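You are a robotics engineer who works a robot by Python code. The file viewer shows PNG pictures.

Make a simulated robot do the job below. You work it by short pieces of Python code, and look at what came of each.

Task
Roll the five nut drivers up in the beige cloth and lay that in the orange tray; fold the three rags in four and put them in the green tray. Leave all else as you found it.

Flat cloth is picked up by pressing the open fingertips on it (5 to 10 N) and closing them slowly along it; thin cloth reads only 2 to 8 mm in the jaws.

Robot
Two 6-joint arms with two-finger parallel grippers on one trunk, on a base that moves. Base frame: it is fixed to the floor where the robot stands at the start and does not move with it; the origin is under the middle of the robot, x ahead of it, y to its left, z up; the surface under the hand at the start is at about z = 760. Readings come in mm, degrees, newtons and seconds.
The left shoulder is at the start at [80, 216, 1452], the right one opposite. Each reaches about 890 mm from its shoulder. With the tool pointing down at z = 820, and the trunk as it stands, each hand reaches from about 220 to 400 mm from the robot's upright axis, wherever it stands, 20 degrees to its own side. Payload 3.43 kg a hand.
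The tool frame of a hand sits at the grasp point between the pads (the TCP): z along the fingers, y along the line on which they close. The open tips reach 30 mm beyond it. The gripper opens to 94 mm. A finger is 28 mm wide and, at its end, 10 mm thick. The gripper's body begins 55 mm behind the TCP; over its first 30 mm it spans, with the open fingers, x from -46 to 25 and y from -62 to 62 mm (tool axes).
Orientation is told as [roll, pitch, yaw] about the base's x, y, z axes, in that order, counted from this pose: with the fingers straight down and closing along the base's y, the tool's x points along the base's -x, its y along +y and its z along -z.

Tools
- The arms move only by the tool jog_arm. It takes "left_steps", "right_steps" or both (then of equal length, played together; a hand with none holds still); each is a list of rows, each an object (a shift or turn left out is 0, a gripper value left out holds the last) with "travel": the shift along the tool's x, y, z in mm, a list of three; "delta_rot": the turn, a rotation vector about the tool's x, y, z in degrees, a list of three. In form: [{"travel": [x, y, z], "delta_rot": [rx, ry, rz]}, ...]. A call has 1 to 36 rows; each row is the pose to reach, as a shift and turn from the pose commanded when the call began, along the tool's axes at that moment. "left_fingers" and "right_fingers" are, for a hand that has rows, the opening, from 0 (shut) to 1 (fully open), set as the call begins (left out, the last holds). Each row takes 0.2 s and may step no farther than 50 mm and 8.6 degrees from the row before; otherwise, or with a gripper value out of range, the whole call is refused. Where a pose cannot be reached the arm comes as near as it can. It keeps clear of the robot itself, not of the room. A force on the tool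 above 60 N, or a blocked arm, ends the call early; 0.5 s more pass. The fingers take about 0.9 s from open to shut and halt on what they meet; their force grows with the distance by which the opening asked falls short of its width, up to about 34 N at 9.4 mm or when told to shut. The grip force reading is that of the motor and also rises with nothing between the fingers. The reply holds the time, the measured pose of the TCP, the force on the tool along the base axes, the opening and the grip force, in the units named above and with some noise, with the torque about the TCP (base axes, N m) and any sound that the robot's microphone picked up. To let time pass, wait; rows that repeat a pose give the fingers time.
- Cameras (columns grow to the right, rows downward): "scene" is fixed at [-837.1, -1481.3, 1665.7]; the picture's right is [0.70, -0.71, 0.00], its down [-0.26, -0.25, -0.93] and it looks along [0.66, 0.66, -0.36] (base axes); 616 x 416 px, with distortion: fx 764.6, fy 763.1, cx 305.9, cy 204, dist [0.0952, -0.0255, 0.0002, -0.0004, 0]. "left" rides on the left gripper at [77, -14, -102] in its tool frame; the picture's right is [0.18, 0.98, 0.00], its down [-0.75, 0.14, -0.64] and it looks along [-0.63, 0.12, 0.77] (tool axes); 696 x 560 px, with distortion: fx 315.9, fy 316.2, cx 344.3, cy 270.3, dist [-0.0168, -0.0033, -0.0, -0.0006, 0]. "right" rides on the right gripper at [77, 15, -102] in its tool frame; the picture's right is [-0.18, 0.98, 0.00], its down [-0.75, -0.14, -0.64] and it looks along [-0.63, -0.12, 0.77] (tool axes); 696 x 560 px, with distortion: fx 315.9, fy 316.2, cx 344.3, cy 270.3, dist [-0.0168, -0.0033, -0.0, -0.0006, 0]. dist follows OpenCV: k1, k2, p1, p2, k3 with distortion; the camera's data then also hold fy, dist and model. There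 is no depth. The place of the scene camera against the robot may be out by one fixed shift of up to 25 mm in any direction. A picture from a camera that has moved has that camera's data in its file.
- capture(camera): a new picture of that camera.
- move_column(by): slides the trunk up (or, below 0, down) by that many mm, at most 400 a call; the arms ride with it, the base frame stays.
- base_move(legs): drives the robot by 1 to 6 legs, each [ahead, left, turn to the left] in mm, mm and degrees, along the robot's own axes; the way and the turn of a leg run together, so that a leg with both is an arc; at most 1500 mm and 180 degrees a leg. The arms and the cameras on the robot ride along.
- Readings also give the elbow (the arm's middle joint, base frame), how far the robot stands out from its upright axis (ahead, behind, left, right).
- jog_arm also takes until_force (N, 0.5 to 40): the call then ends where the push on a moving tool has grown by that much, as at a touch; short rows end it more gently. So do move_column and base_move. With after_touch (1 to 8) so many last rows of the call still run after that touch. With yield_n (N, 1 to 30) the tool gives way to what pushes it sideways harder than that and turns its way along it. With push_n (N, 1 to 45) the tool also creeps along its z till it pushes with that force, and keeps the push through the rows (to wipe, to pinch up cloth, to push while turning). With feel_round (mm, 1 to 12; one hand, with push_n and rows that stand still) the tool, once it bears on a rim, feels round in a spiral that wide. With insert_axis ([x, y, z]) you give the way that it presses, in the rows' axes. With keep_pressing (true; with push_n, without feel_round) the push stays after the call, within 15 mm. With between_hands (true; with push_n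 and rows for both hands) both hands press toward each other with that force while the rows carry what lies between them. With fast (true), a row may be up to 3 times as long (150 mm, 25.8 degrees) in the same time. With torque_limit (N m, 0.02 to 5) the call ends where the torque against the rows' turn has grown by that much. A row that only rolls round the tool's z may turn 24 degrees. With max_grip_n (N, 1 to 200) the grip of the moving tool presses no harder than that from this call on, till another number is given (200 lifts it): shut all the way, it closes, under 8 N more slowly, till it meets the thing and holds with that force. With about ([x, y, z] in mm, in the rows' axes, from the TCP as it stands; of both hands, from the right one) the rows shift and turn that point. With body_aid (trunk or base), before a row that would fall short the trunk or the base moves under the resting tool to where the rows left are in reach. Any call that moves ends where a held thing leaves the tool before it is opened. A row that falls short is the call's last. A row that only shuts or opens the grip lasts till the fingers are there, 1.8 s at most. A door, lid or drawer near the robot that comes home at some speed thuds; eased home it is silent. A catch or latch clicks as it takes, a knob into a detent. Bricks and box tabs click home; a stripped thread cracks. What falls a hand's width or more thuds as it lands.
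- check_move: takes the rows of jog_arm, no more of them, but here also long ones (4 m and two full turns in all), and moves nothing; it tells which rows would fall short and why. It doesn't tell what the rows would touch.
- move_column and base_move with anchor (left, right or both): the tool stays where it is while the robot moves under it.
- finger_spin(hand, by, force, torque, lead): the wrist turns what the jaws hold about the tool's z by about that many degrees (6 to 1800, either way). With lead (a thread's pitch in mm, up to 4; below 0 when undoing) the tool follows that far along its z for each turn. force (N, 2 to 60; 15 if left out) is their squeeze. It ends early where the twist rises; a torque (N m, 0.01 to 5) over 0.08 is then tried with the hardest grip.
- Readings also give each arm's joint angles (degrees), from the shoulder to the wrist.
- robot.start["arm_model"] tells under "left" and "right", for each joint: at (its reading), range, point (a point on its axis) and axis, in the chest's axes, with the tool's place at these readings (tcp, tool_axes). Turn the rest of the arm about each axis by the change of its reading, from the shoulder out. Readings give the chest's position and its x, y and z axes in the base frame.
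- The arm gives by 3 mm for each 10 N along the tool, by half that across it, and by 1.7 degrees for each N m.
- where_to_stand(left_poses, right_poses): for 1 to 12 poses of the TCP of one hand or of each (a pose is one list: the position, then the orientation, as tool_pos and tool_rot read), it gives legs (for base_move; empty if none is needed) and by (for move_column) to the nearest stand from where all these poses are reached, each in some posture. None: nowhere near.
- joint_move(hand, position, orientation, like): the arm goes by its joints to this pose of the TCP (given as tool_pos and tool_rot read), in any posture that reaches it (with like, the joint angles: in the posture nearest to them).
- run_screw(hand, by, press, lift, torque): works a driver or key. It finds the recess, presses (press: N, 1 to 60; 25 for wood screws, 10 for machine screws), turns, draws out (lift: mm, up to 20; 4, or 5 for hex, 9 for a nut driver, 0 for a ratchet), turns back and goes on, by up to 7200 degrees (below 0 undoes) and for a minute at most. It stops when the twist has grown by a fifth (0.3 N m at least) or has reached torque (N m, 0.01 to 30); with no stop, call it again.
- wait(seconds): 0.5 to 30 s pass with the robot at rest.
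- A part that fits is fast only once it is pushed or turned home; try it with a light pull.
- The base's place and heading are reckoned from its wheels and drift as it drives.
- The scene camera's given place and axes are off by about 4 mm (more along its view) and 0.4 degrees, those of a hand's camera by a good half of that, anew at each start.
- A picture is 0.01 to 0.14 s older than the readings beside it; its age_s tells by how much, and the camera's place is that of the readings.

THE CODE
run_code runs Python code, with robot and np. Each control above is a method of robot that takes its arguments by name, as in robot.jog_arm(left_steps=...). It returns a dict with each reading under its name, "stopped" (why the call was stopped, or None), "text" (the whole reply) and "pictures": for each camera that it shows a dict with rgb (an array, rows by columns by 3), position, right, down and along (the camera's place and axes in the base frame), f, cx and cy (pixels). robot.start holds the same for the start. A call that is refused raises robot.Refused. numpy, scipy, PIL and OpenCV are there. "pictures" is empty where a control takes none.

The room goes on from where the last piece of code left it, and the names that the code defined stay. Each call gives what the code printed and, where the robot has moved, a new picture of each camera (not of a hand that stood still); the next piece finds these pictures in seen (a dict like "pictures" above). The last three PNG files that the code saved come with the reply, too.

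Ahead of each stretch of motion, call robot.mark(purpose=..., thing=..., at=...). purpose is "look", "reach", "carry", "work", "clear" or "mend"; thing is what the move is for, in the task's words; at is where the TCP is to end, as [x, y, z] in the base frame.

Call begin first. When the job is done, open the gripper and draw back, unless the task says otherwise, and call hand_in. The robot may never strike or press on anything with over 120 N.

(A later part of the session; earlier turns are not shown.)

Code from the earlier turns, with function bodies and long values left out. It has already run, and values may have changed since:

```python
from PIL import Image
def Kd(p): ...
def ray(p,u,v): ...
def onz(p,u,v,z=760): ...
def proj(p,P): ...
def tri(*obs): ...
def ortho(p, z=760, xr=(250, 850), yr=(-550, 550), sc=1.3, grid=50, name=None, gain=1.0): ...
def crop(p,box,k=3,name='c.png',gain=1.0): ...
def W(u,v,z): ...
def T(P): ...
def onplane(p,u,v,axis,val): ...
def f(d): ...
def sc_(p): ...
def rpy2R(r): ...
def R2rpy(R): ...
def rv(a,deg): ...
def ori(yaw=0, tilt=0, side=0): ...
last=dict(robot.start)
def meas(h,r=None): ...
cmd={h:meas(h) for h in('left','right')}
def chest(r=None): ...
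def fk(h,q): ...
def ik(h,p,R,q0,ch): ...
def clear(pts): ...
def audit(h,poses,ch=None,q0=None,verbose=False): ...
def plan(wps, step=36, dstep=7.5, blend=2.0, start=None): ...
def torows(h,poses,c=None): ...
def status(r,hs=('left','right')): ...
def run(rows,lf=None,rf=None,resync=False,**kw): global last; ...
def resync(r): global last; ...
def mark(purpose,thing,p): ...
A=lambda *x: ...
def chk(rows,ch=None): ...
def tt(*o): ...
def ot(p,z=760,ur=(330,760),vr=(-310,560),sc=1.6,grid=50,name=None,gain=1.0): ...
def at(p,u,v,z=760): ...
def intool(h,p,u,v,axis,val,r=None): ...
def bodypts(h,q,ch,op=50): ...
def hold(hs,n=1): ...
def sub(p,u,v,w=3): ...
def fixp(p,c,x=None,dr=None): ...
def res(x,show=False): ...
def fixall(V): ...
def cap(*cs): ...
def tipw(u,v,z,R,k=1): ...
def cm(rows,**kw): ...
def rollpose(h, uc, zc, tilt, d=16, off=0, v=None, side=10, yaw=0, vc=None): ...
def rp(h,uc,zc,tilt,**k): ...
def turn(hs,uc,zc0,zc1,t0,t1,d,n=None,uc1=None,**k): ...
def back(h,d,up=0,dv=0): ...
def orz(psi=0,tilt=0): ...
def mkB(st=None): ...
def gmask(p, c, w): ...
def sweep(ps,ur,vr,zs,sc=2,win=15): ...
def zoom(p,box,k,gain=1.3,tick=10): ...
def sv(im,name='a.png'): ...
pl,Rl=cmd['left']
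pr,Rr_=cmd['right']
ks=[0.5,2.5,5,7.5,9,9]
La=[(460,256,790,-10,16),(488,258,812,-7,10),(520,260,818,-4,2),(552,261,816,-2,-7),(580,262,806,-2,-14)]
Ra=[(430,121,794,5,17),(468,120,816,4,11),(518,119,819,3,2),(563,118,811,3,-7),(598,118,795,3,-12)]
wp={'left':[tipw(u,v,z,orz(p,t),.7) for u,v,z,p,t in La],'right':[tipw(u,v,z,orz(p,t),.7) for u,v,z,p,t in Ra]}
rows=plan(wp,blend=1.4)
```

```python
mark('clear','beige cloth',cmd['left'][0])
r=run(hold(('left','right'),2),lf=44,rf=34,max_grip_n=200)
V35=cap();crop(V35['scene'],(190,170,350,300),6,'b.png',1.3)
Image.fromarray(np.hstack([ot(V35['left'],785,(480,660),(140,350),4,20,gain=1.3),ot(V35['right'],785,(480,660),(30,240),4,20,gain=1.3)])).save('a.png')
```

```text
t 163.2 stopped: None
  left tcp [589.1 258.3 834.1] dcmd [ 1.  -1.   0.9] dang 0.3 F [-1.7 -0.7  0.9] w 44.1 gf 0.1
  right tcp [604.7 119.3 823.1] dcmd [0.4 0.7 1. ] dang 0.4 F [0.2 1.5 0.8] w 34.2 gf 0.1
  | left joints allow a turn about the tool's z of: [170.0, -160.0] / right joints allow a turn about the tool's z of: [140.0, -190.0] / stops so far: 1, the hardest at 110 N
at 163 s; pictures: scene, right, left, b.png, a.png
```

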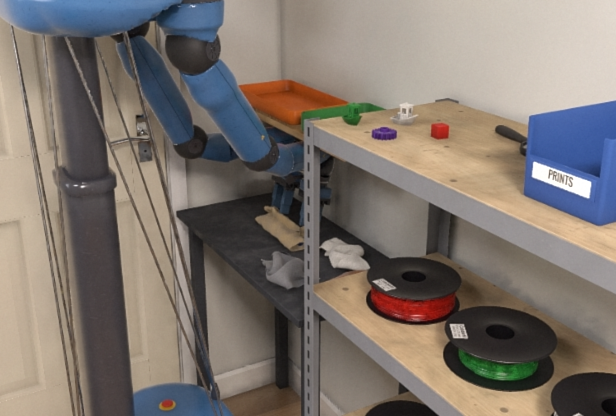

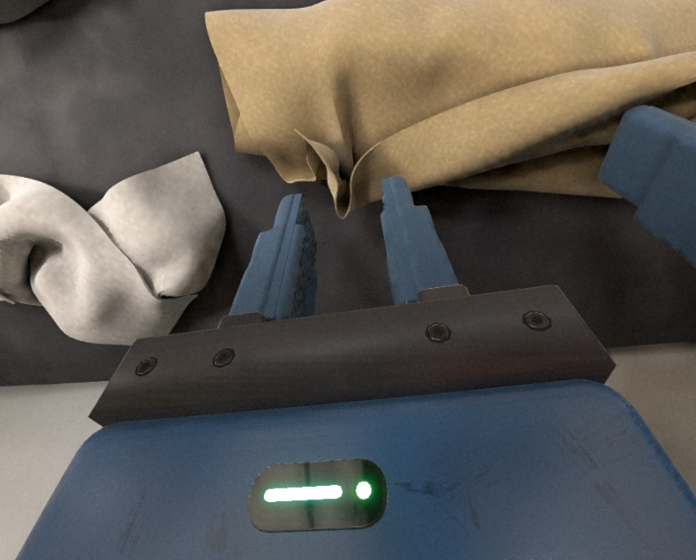

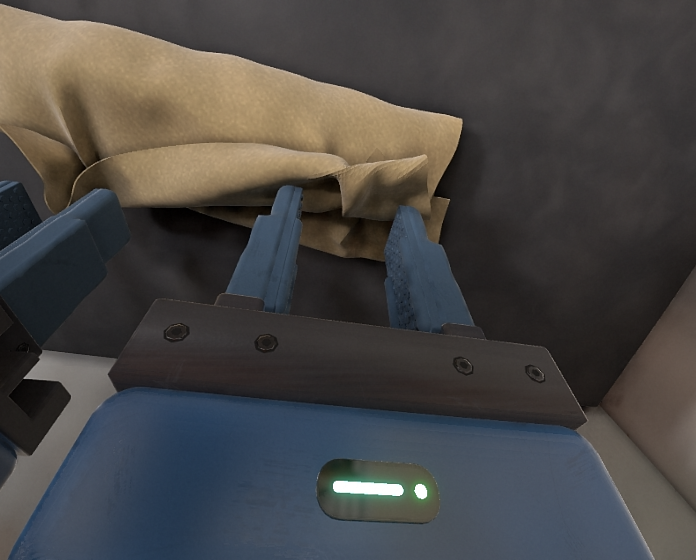

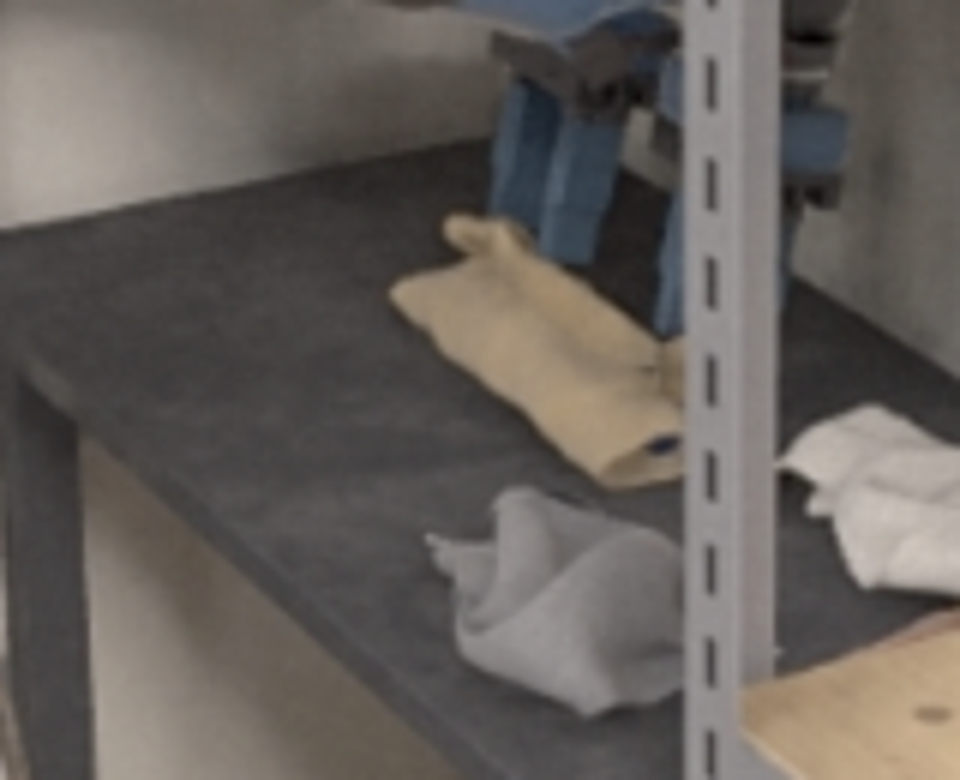

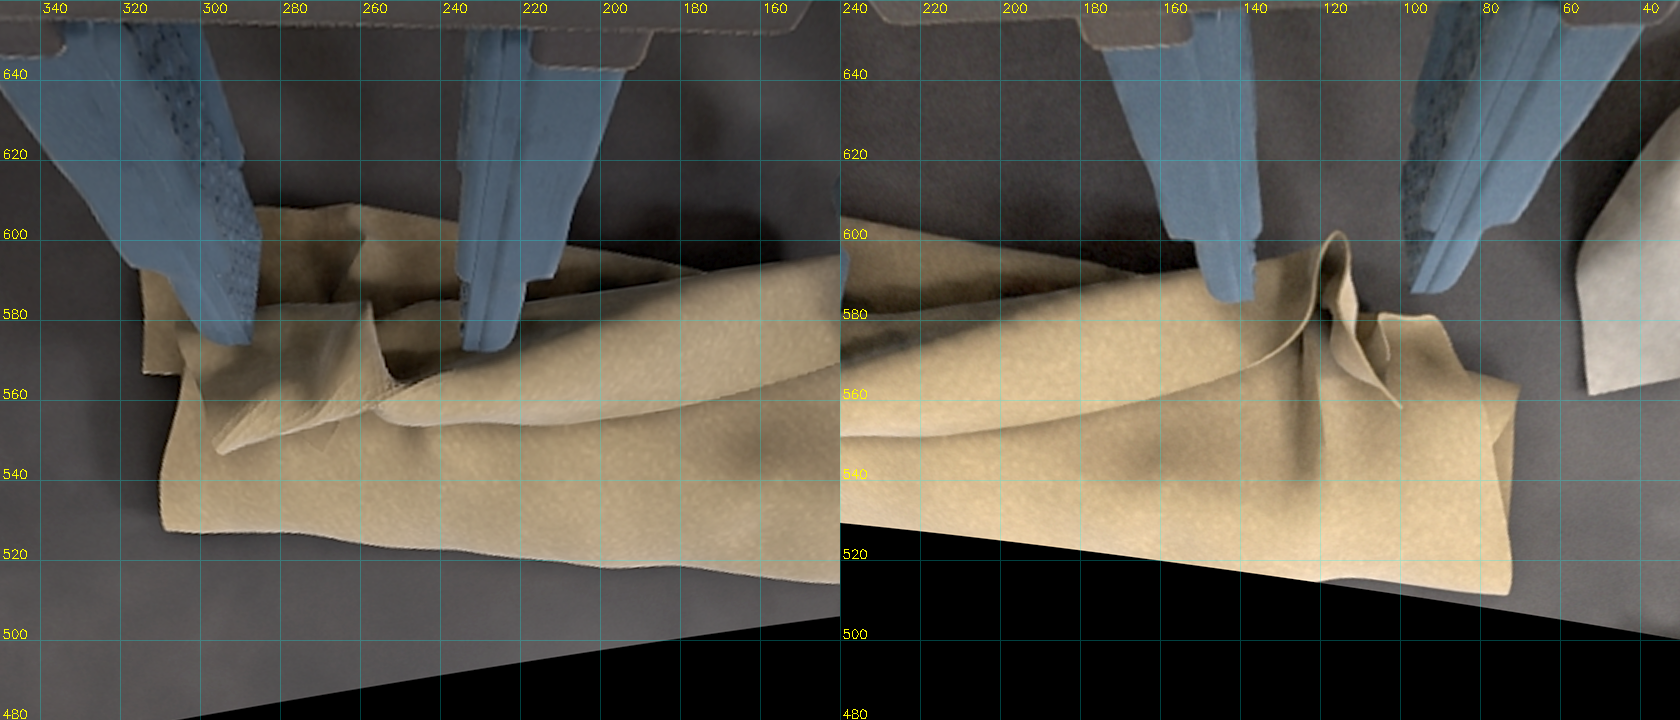

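```python
l,r_,s_=V35['left'],V35['right'],V35['scene']
print('curl left end',tt((l,427,156),(s_,265,206.8)),'near-left end',tt((l,462,118),(s_,255.3,219)))
print('pleat base',tt((l,341,176),(r_,690,62)))
print('right pleat root',tt((l,55,100),(r_,340,80)),'R pleat top',tt((l,47,208),(r_,343,216)))
print('near bumps',tt((l,68,22),(r_,326,0)),tt((l,215,53),(r_,560,0)))
sv(np.vstack([zoom(l,(0,0,480,280),3),zoom(r_,(216,0,696,280),3)]))
```

```text
curl left end (array([545. , 287.3, 815.6]), [0.8, 0.1]) near-left end (array([525.5, 314.8, 769.7]), [1.9, 0.3])
pleat base (array([556.8, 252.3, 802.2]), [9.2, 12.0])
right pleat root (array([545.1, 123.7, 797. ]), [6.3, 6.8]) R pleat top (array([594.3, 117.7, 806.4]), [0.2, 0.2])
near bumps (array([513.8, 121.1, 777.4]), [2.9, 3.2]) (array([525.5, 197.9, 807.6]), [13.6, 17.4])
at 163 s; pictures: a.png
```

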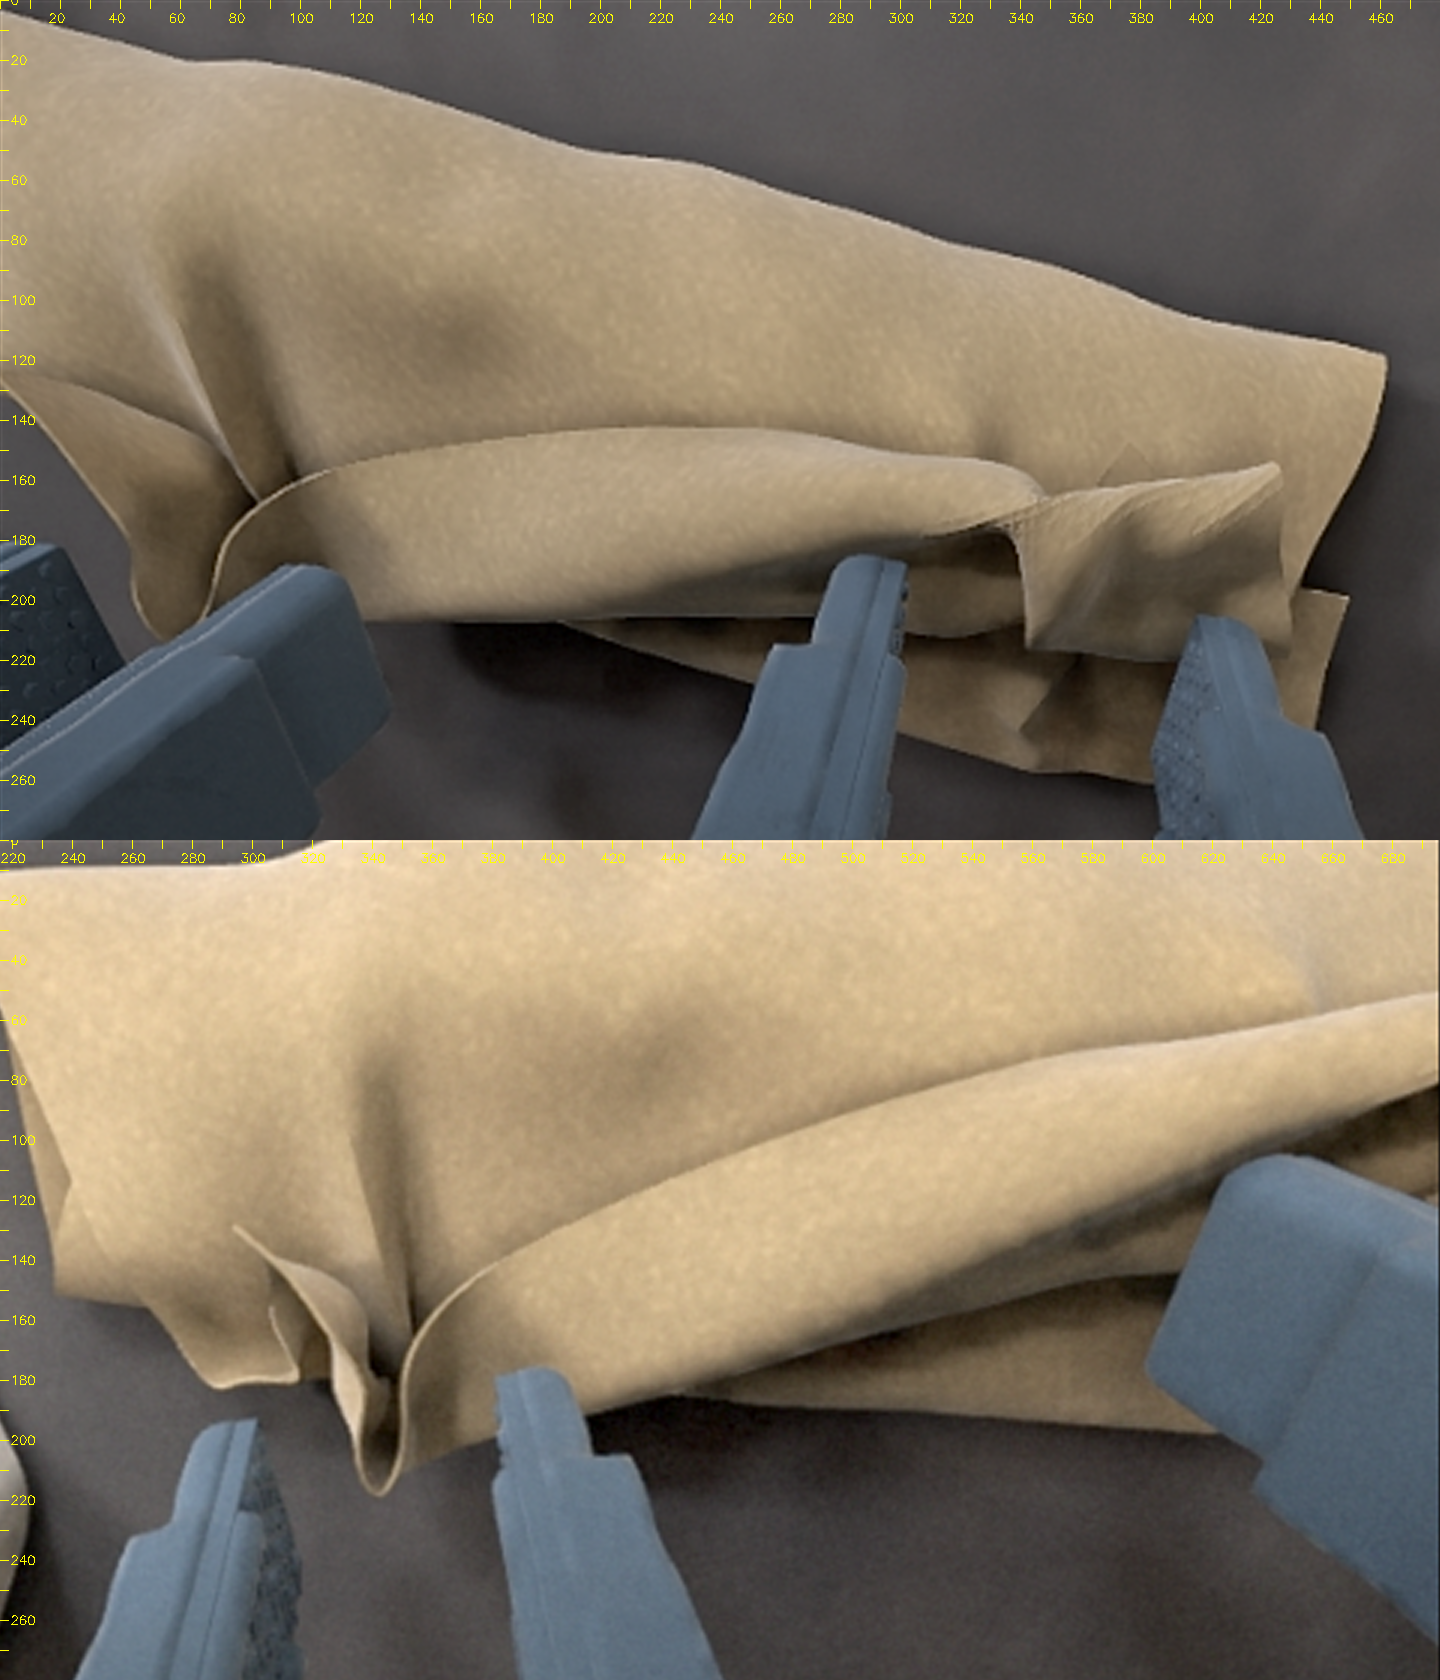

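```python
wp={'left':[tipw(590,259,820,orz(-2,-4),.6),tipw(555,258,827,orz(-2,10),.8),tipw(522,256,822,orz(-2,14),.8),tipw(520,256,806,orz(-2,14),.5)],
    'right':[tipw(602,121,814,orz(2,-2),.6),tipw(560,130,823,orz(0,10),.8),tipw(528,136,818,orz(-2,14),.8),tipw(526,136,803,orz(-2,14),.5)]}
rows=plan(wp,blend=1.3);chk(rows)
if cm(rows):
    mark('work','stroke the outer edge of the beige cloth down',A(620,256,805))
    r=run(rows,lf=40,rf=44)
    V36=cap()
    Image.fromarray(np.vstack([ot(V36['left'],795,(490,630),(40,340),4,20,gain=1.3),ot(V36['right'],795,(490,630),(40,340),4,20,gain=1.3)])).save('a.png')
```

```text
left rows 9 ikerr 0.0 limit margin(deg,joint,row) (np.float64(8.3), 5, 0) maxdq 7 {'shelf': 7, 'trays': 28} qend [ -8.8 -10.6   0.  109.1  -1.7 -84.6   7. ]
right rows 9 ikerr 0.0 limit margin(deg,joint,row) (np.float64(20.3), 5, 1) maxdq 7 {'shelf': 12, 'trays': 33} qend [-42.4   6.3   0.   90.5  -9.7 -86.6  43.8]
every row is in reach
t 165.6 stopped: None
  left tcp [511.9 258.4 833.5] dcmd [-0.9  2.1 -1.6] dang 0.4 F [0.1 0.4 1.2] w 40.0 gf 0.0
  right tcp [518.4 134.3 829.5] dcmd [-0.4 -1.9 -2.6] dang 0.5 F [ 0.9 -0.9  0.7] w 44.1 gf 0.1
  | left joints allow a turn about the tool's z of: [170.0, -160.0] / right joints allow a turn about the tool's z of: [120.0, -210.0] / stops so far: 1, the hardest at 110 N
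at 166 s; pictures: scene, right, left, a.png
```

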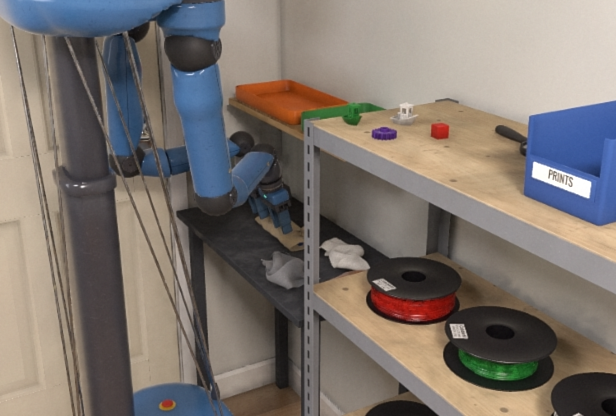

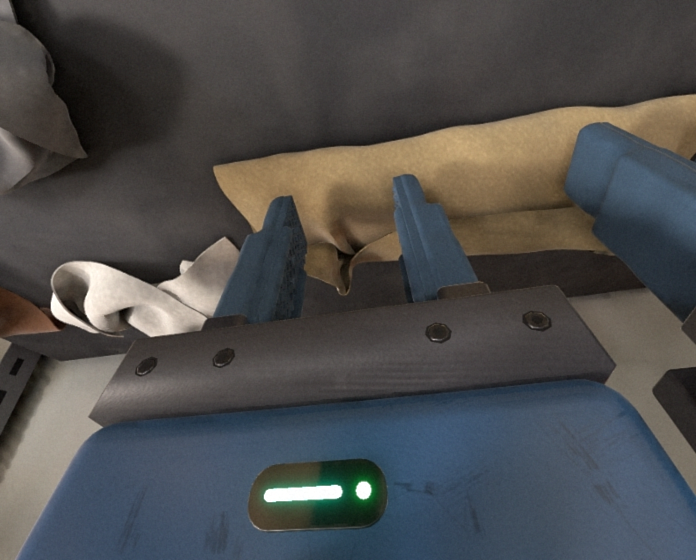

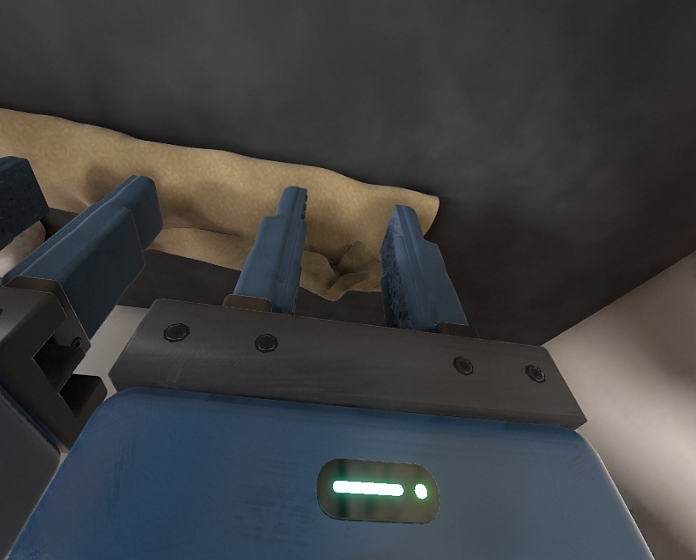

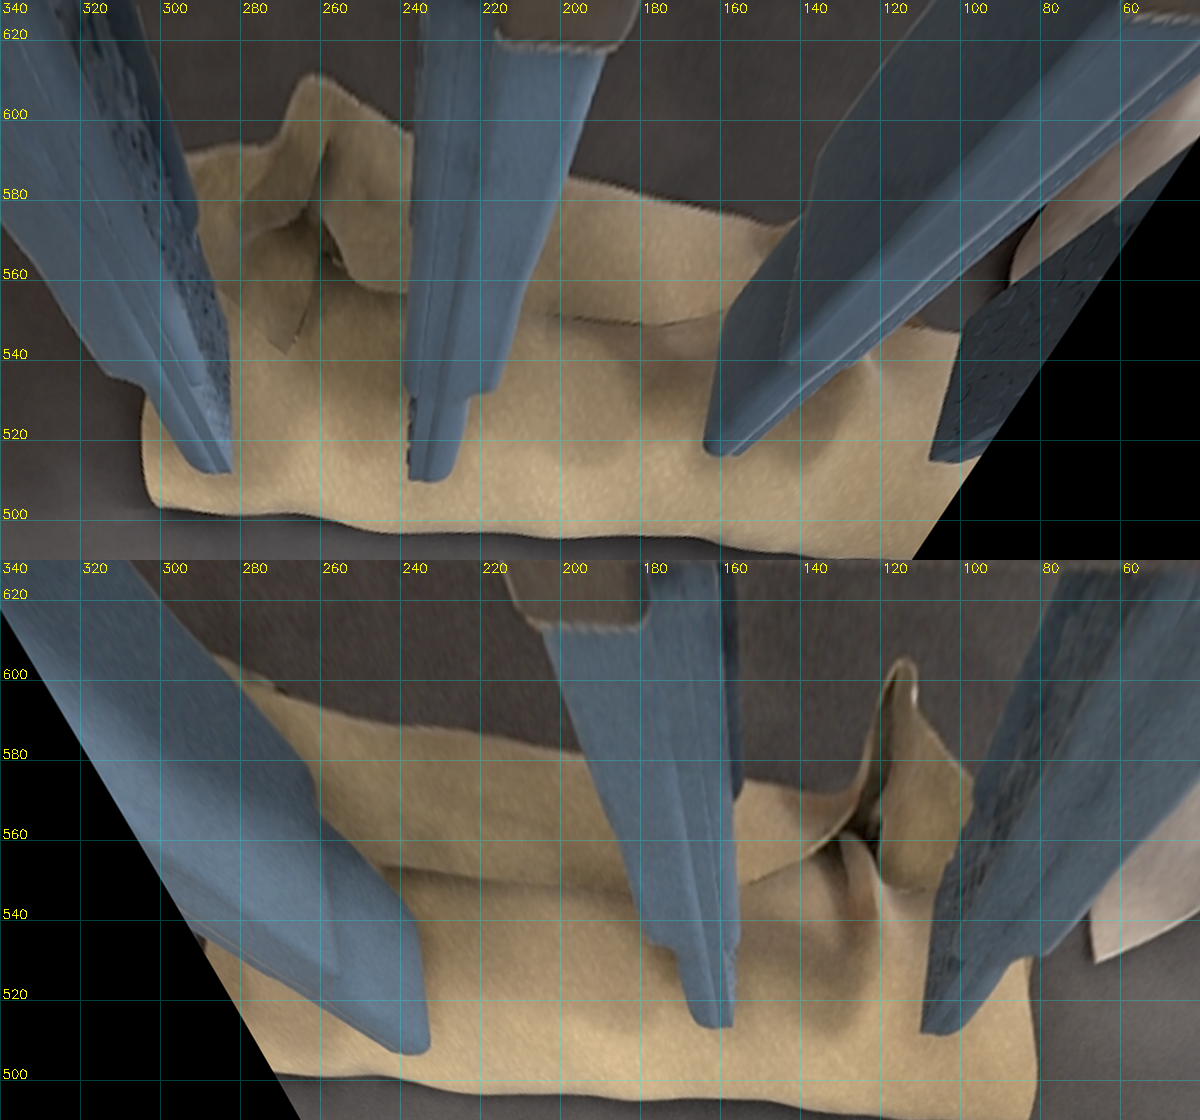

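```python
resync(last)
wp={'left':[tipw(560,258,801,orz(-2,12),.6),tipw(596,258,796,orz(-2,9),.6),tipw(622,258,785,orz(-2,8),.5),tipw(645,258,774,orz(-2,8),.5)],
    'right':[tipw(556,135,798,orz(-2,12),.6),tipw(586,135,790,orz(-2,9),.6),tipw(606,135,776,orz(-2,8),.5),tipw(630,135,771,orz(-2,8),.5)]}
rows=plan(wp,blend=1.2);chk(rows)
if cm(rows):
    r=run(rows,until_force=7)
    V37=cap();crop(V37['scene'],(190,170,350,300),6,'b.png',1.3)
    Image.fromarray(np.hstack([ot(V37['left'],775,(500,680),(140,350),4,20,gain=1.3),ot(V37['right'],775,(500,680),(30,240),4,20,gain=1.3)])).save('a.png')
```

```text
t 165.6 stopped: None
  left tcp [511.9 258.4 833.5] dcmd [0. 0. 0.] dang 0.0 F [0.1 0.4 1.2] w 40.0 gf 0.0
  right tcp [518.4 134.3 829.5] dcmd [0. 0. 0.] dang 0.0 F [ 0.9 -0.9  0.7] w 44.1 gf 0.1
  | left joints allow a turn about the tool's z of: [170.0, -160.0] / right joints allow a turn about the tool's z of: [120.0, -210.0] / stops so far: 1, the hardest at 110 N
  base [97.  90.7] -15.3 chest [  96.3   88.2 1386.5]
left rows 8 ikerr 0.0 limit margin(deg,joint,row) (np.float64(27.6), 5, 3) maxdq 5 {'shelf': 34, 'trays': 56, 'bwall': 60} qend [ -5.6  13.4   0.   76.8  -0.5 -82.2   3.9]
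right rows 8 ikerr 0.0 limit margin(deg,joint,row) (np.float64(28.9), 5, 0) maxdq 5 {'shelf': 38, 'trays': 60} qend [-32.3  24.8   0.   59.2  -4.6 -77.5  34.8]
every row is in reach
t 171.4 stopped: None
  left tcp [641.  257.6 803.7] dcmd [ 0.1 -0.6 -0. ] dang 0.2 F [-2.1 -0.4  1.6] w 40.0 gf 0.2
  right tcp [626.3 135.  801. ] dcmd [ 0.5 -0.1  0.3] dang 0.1 F [-0.3  0.   0.5] w 44.1 gf 0.1
  | left joints allow a turn about the tool's z of: [170.0, -160.0] / right joints allow a turn about the tool's z of: [130.0, -200.0] / stops so far: 1, the hardest at 110 N
at 171 s; pictures: scene, right, left, b.png, a.png
```

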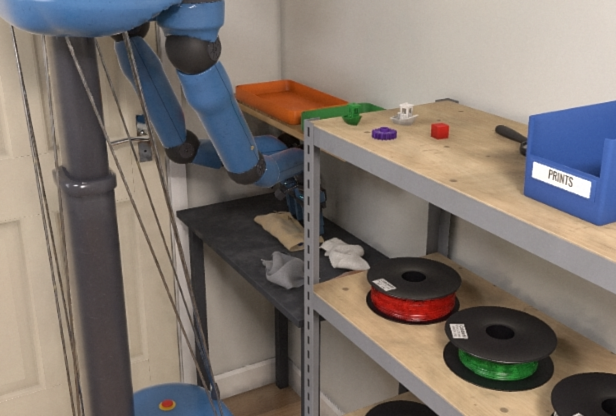

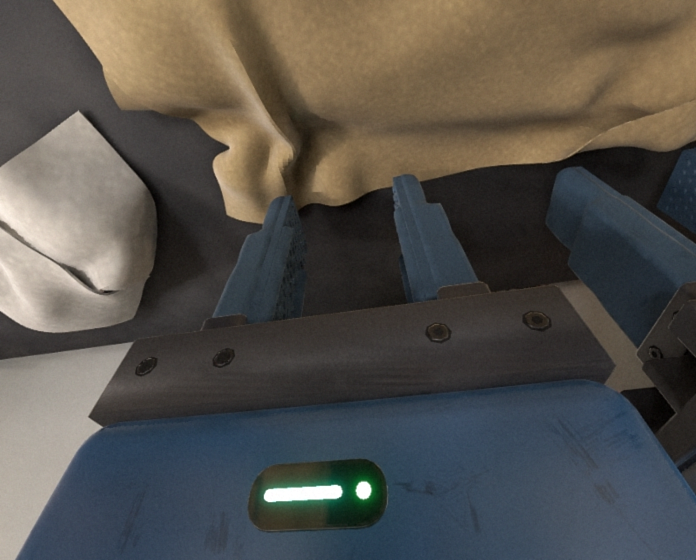

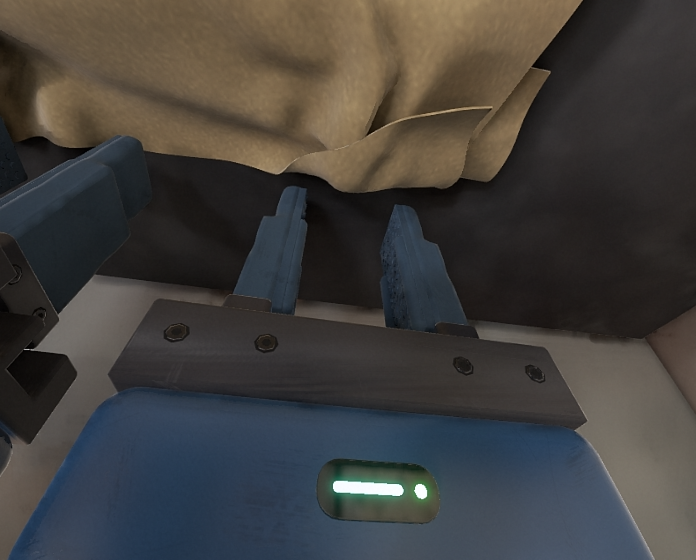

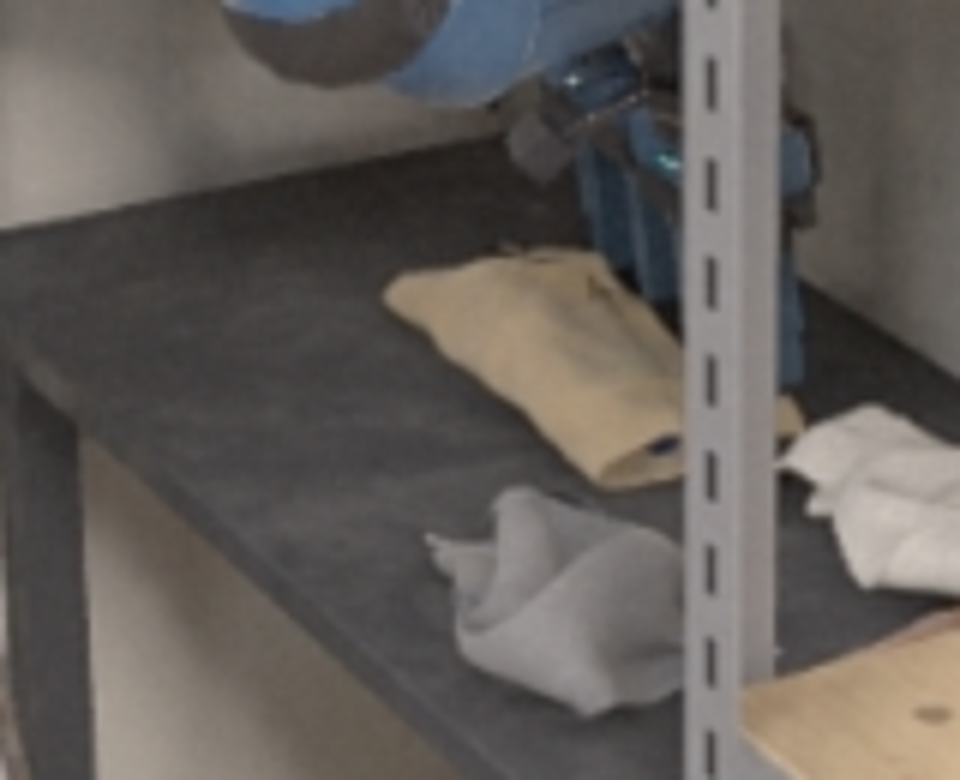

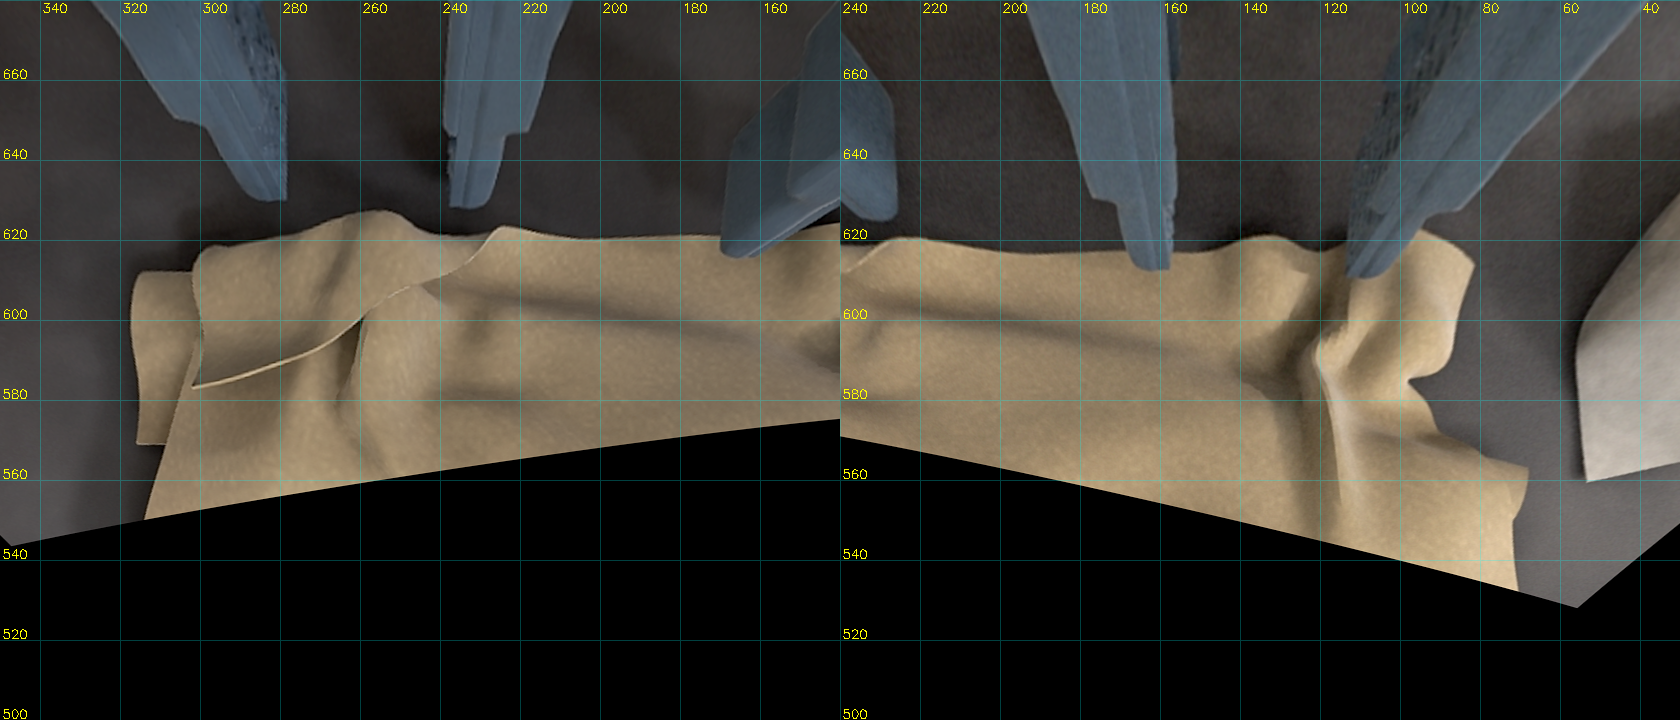

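```python
import inspect
P=cap()
from PIL import Image
Image.fromarray(P['left']['rgb']).save('/tmp/l.png');Image.fromarray(P['right']['rgb']).save('/tmp/r.png')
crop(P['scene'],(190,170,350,300),6,'/tmp/s.png')
```

```text
at 171 s; pictures: l.png, r.png, s.png
```

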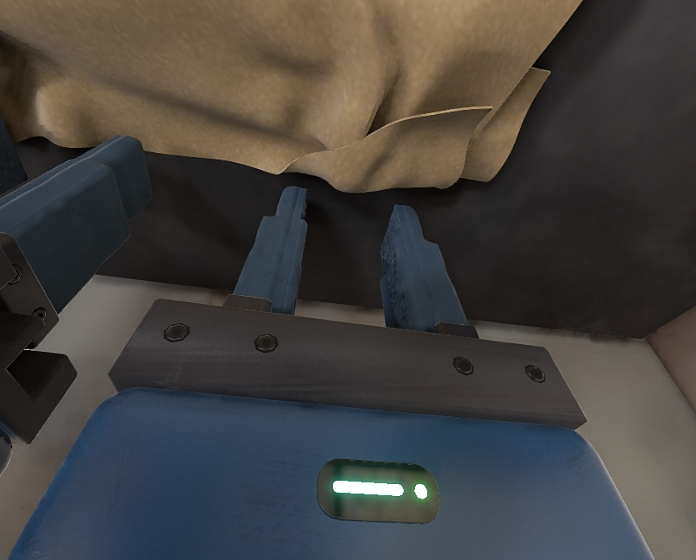

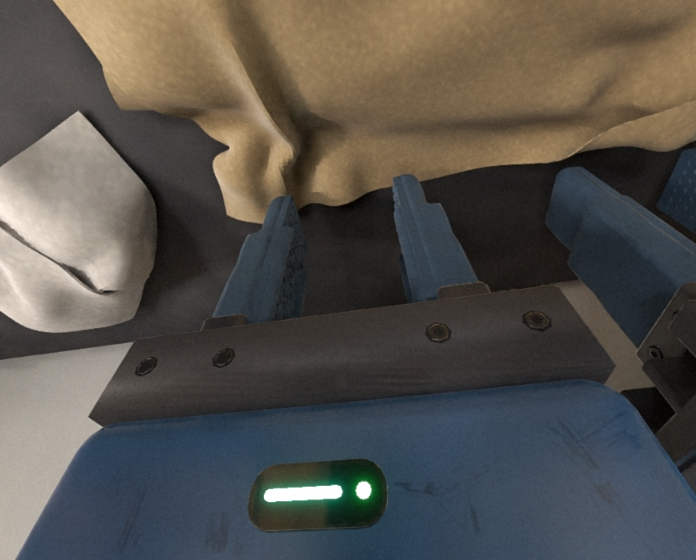

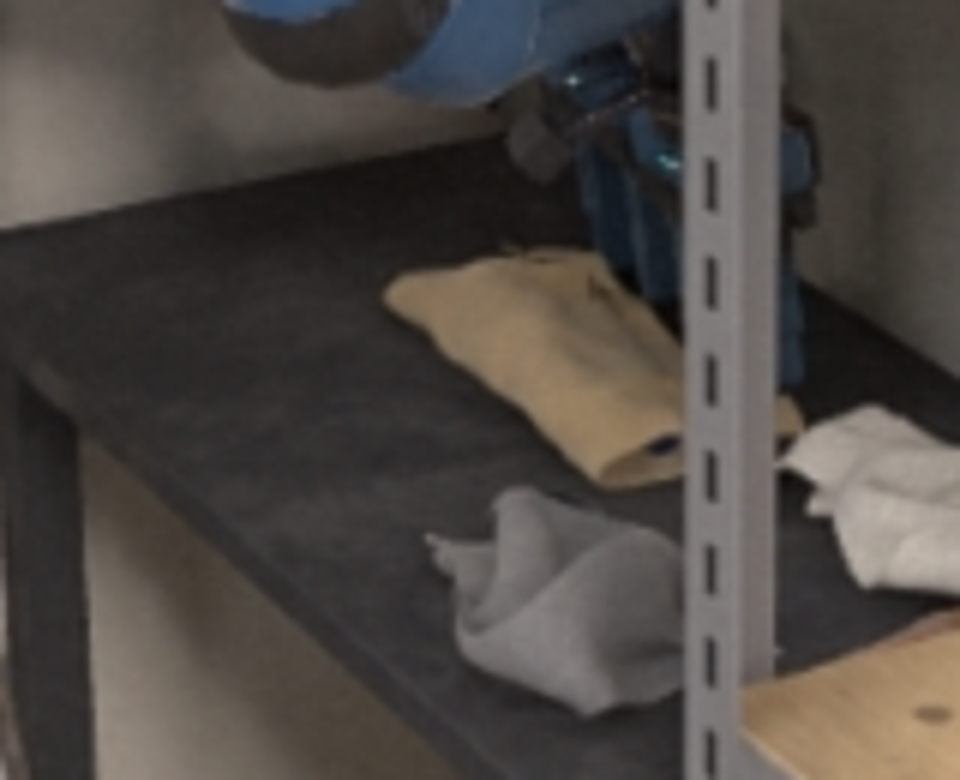

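```python
YW=-5
G={h:rp(h,551,832,0,d=16,yaw=YW) for h in ('left','right')}
for h in G: print(h,G[h][0],G[h][0]+30*G[h][1][:,2], cmd[h][0])
wp={'left':[tipw(635,270,812,ori(-8,6,-1)),tipw(600,280,816,ori(-50,3,-3)),tipw(568,262,816,G['left'][1]),G['left']],
    'right':[tipw(622,120,812,ori(5,6,1)),tipw(585,106,816,ori(45,3,5)),tipw(552,122,816,G['right'][1]),G['right']]}
rows=plan(wp)
chk(rows);cm(rows)
```

```text
left [555.8 246.3 845.9] [555.6 243.1 816.1] [640.8 258.1 803.7]
right [546.2 135.8 845.8] [546.6 141.  816.2] [625.8 135.1 800.7]
left rows 16 ikerr 0.0 limit margin(deg,joint,row) (np.float64(14.5), 5, 15) maxdq 8 {'shelf': 15, 'trays': 36, 'brL': 59} qend [  -5.2    4.1    0.    96.5    6.1 -100.5  -88.5]
right rows 16 ikerr 0.0 limit margin(deg,joint,row) (np.float64(22.7), 5, 12) maxdq 7 {'shelf': 16, 'trays': 37} qend [-32.1  12.2   0.   85.8   8.  -91.9 -52.5]
every row is in reach
at 171 s; pictures: scene
```

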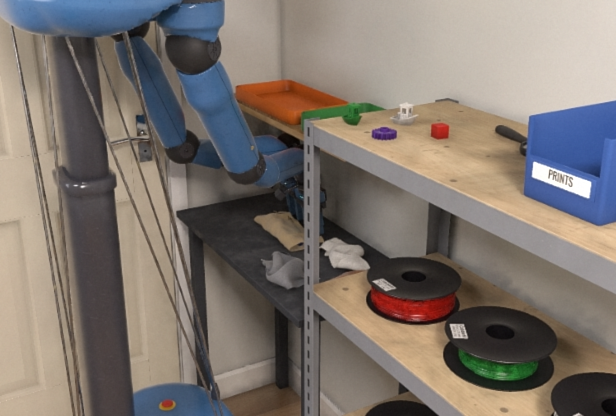

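```python
G={h:rp(h,551,828,0,d=16,yaw=YW) for h in ('left','right')}
wp={'left':[tipw(637,270,810,ori(-8,6,-1)),tipw(600,280,813,ori(-50,3,-3)),tipw(568,262,813,G['left'][1]),G['left']],
    'right':[tipw(623,120,810,ori(5,6,1)),tipw(585,106,813,ori(45,3,5)),tipw(552,122,813,G['right'][1]),G['right']]}
rows=plan(wp)
mark('reach','beige cloth roll',G['left'][0])
# first rows rise with the present opening, then the fingers open while turning
run({h:rows[h][:3] for h in rows})
run({h:rows[h][3:] for h in rows},lf=94,rf=94)
P=cap()
crop(P['left'],(0,0,696,400),1.6,'/tmp/l.png');crop(P['right'],(0,0,696,400),1.6,'/tmp/r.png')
```

```text
t 172.5 stopped: None
  left tcp [629.  270.9 838.8] dcmd [-0.4 -0.7 -0.5] dang 0.1 F [-1.6 -0.7  1.6] w 40.0 gf 0.0
  right tcp [615.8 117.6 839.7] dcmd [ 0.5 -0.2  0.5] dang 0.4 F [ 0.4 -0.6  0.2] w 44.1 gf 0.0
  | left joints allow a turn about the tool's z of: [160.0, -180.0] / right joints allow a turn about the tool's z of: [150.0, -190.0] / stops so far: 1, the hardest at 110 N
t 175.5 stopped: None
  left tcp [555.9 246.3 842.4] dcmd [0.1 0.  0.5] dang 0.4 F [0.7 0.4 1.2] w 93.7 gf 0.0
  right tcp [547.1 135.8 841.6] dcmd [ 0.9  0.  -0.2] dang 0.2 F [-0.2 -1.2  0.3] w 93.7 gf 0.1
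  | left joints allow a turn about the tool's z of: [80.0, -260.0] / right joints allow a turn about the tool's z of: [220.0, -120.0] / stops so far: 1, the hardest at 110 N
at 175 s; pictures: scene, right, left, l.png, r.png
```

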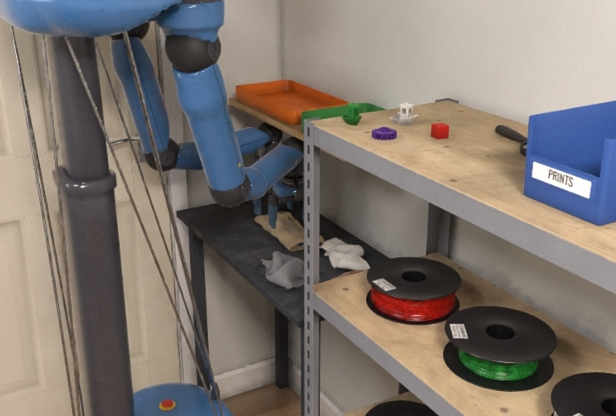

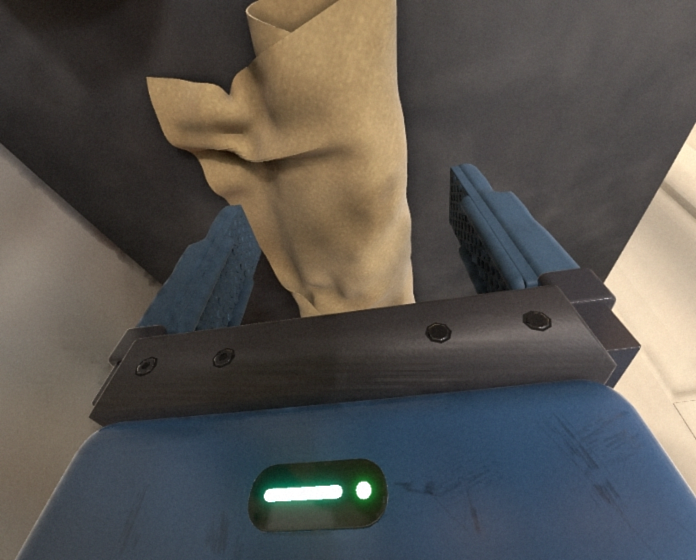

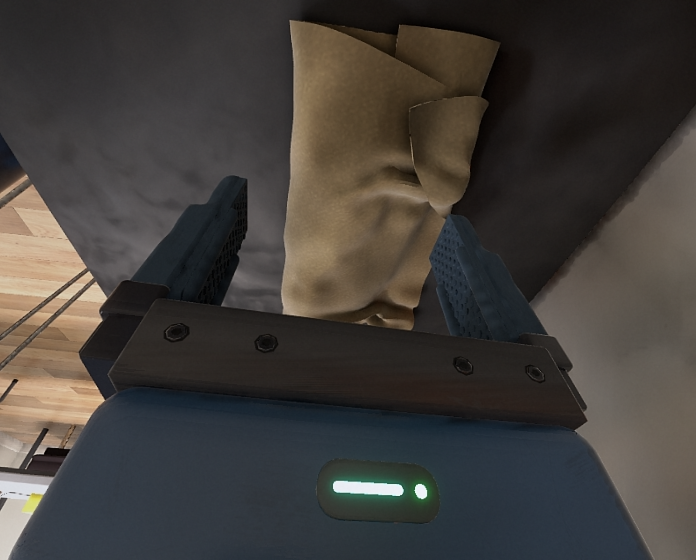

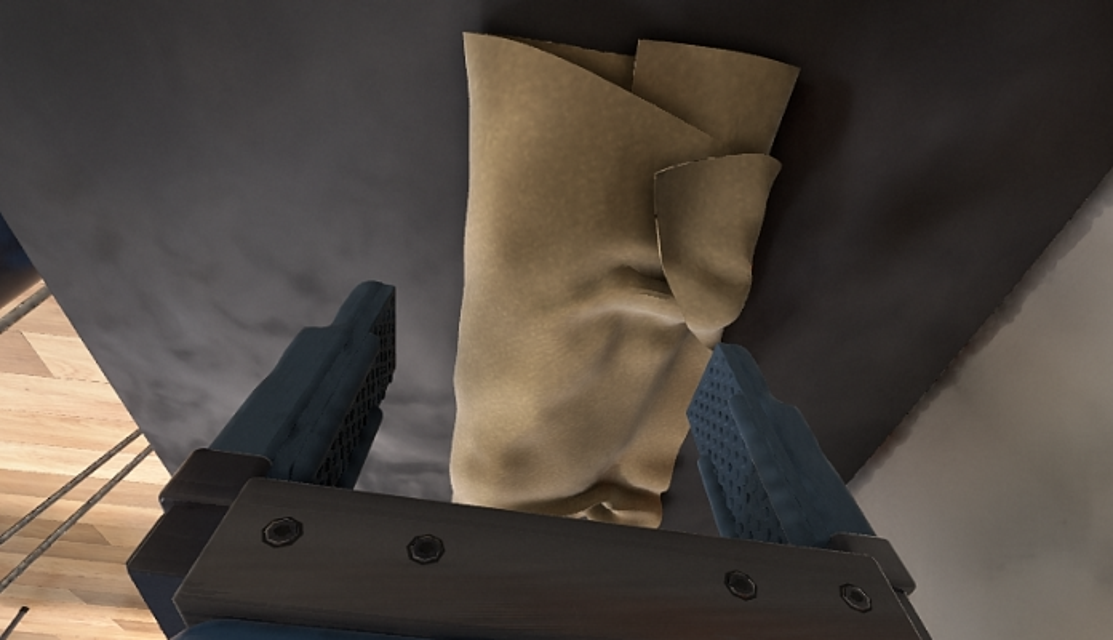

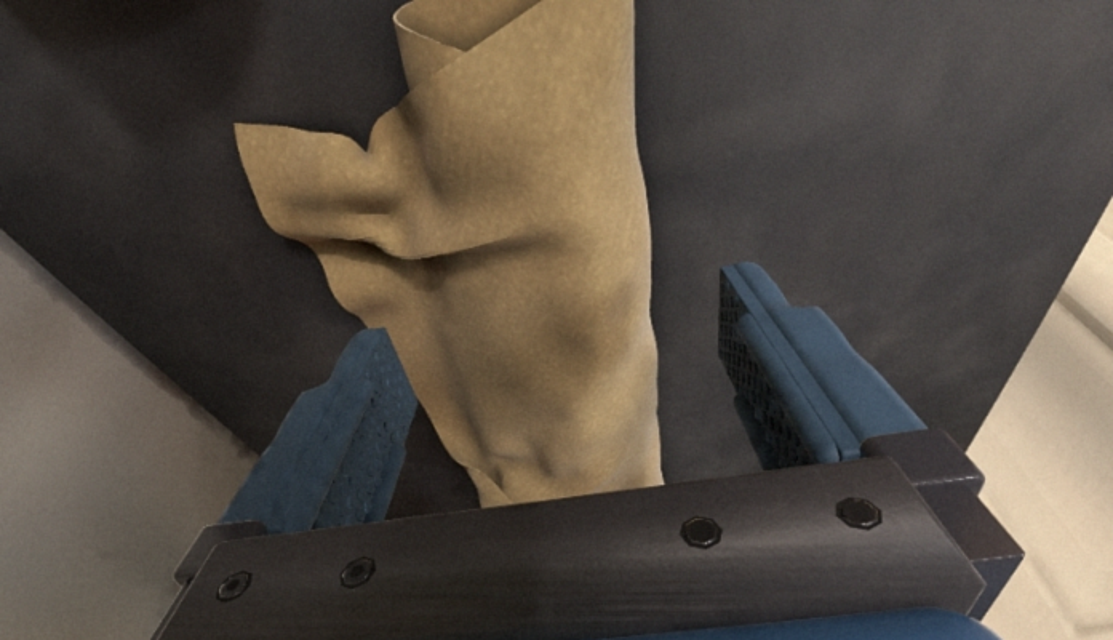

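```python
ot(P['left'],772,(470,670),(40,350),3.4,20,'/tmp/l.png',1.2)
ot(P['right'],772,(470,670),(40,350),3.4,20,'/tmp/r.png',1.2)
P_roll=P
```

```text
at 175 s; pictures: l.png, r.png
```

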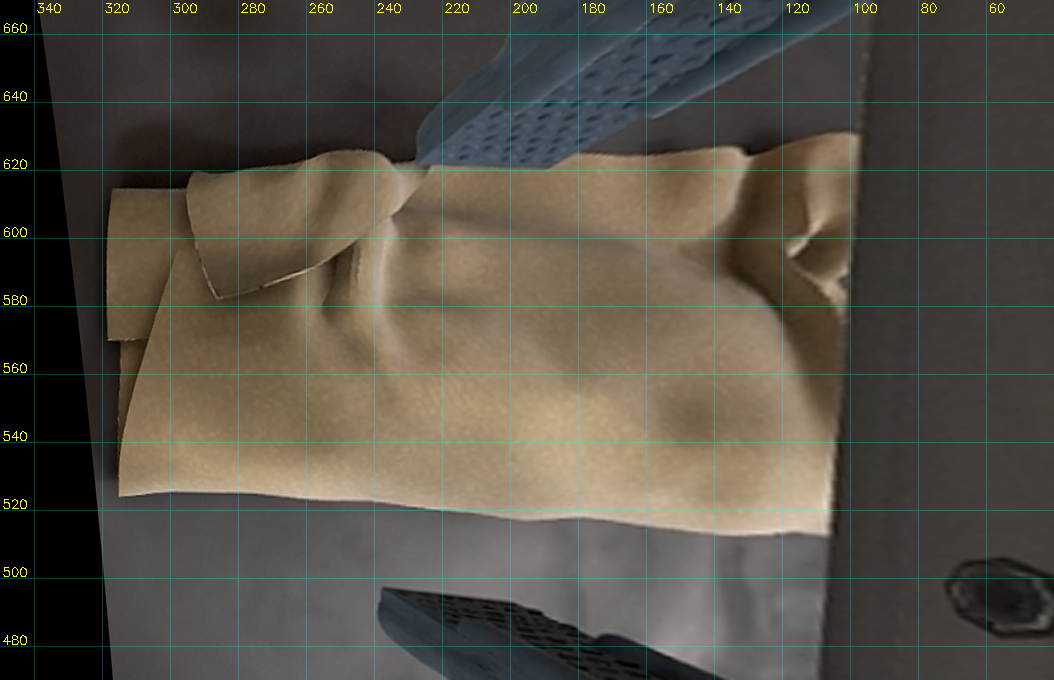

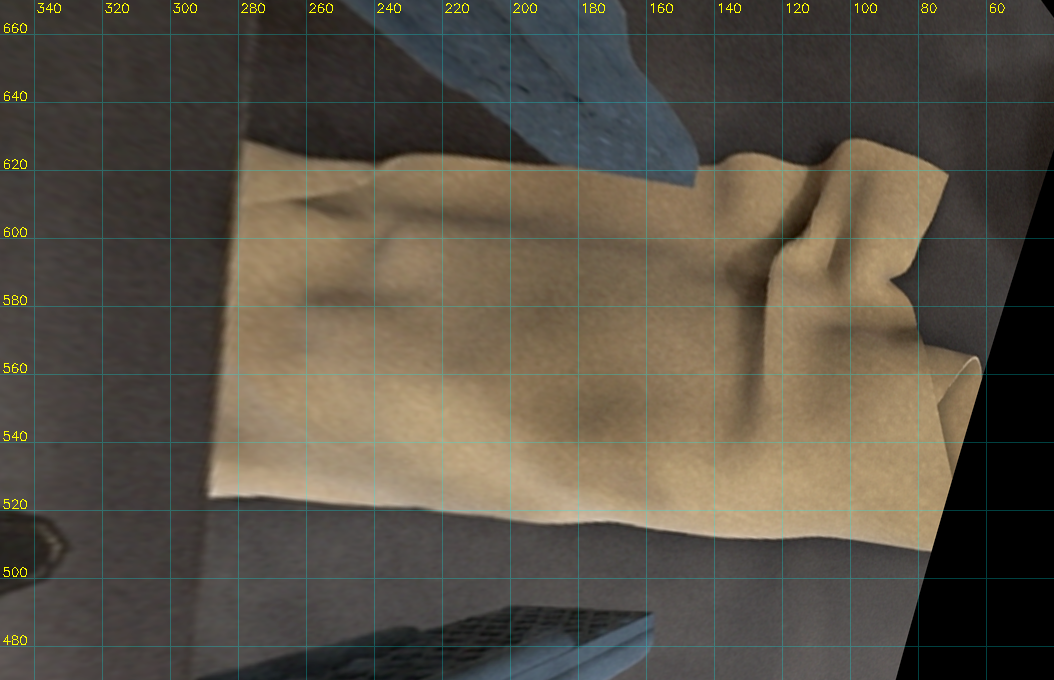

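```python
def camat(h,p_t,R_t,ref):
    # camera dict for hand h at a table pose, from a reference picture taken at the present measured pose
    p0,R0_=meas(h)
    q=dict(ref)
    c=R0_.T@(T(ref['position'])-p0)
    q['position']=W(*(p_t+R_t@c))
    for k in('right','down','along'): q[k]=W(*(R_t@(R0_.T@T(ref[k]))))
    return q
Lp=camat('left',A(640.8,258.1,803.7),orz(-2,8),P['left'])
print('dogear tip',tt((Lp,492,107),(P['left'],410,108)))
print('inner corner far',tt((Lp,550,71),(P['left'],500,42)))
print('dogear fold left',tt((Lp,461,178),(P['left'],487,100)))
sv(zoom(P['left'],(380,10,520,230),5),'/tmp/l.png')
sv(zoom(P['right'],(230,170,400,320),6),'/tmp/r.png')
```

```text
dogear tip (array([577.2, 293.4, 794.5]), [3.3, 2.0])
inner corner far (array([584.7, 314.9, 793.2]), [73.1, 59.9])
dogear fold left (array([609.2, 298.5, 785.6]), [8.8, 7.6])
at 175 s; pictures: l.png, r.png
```

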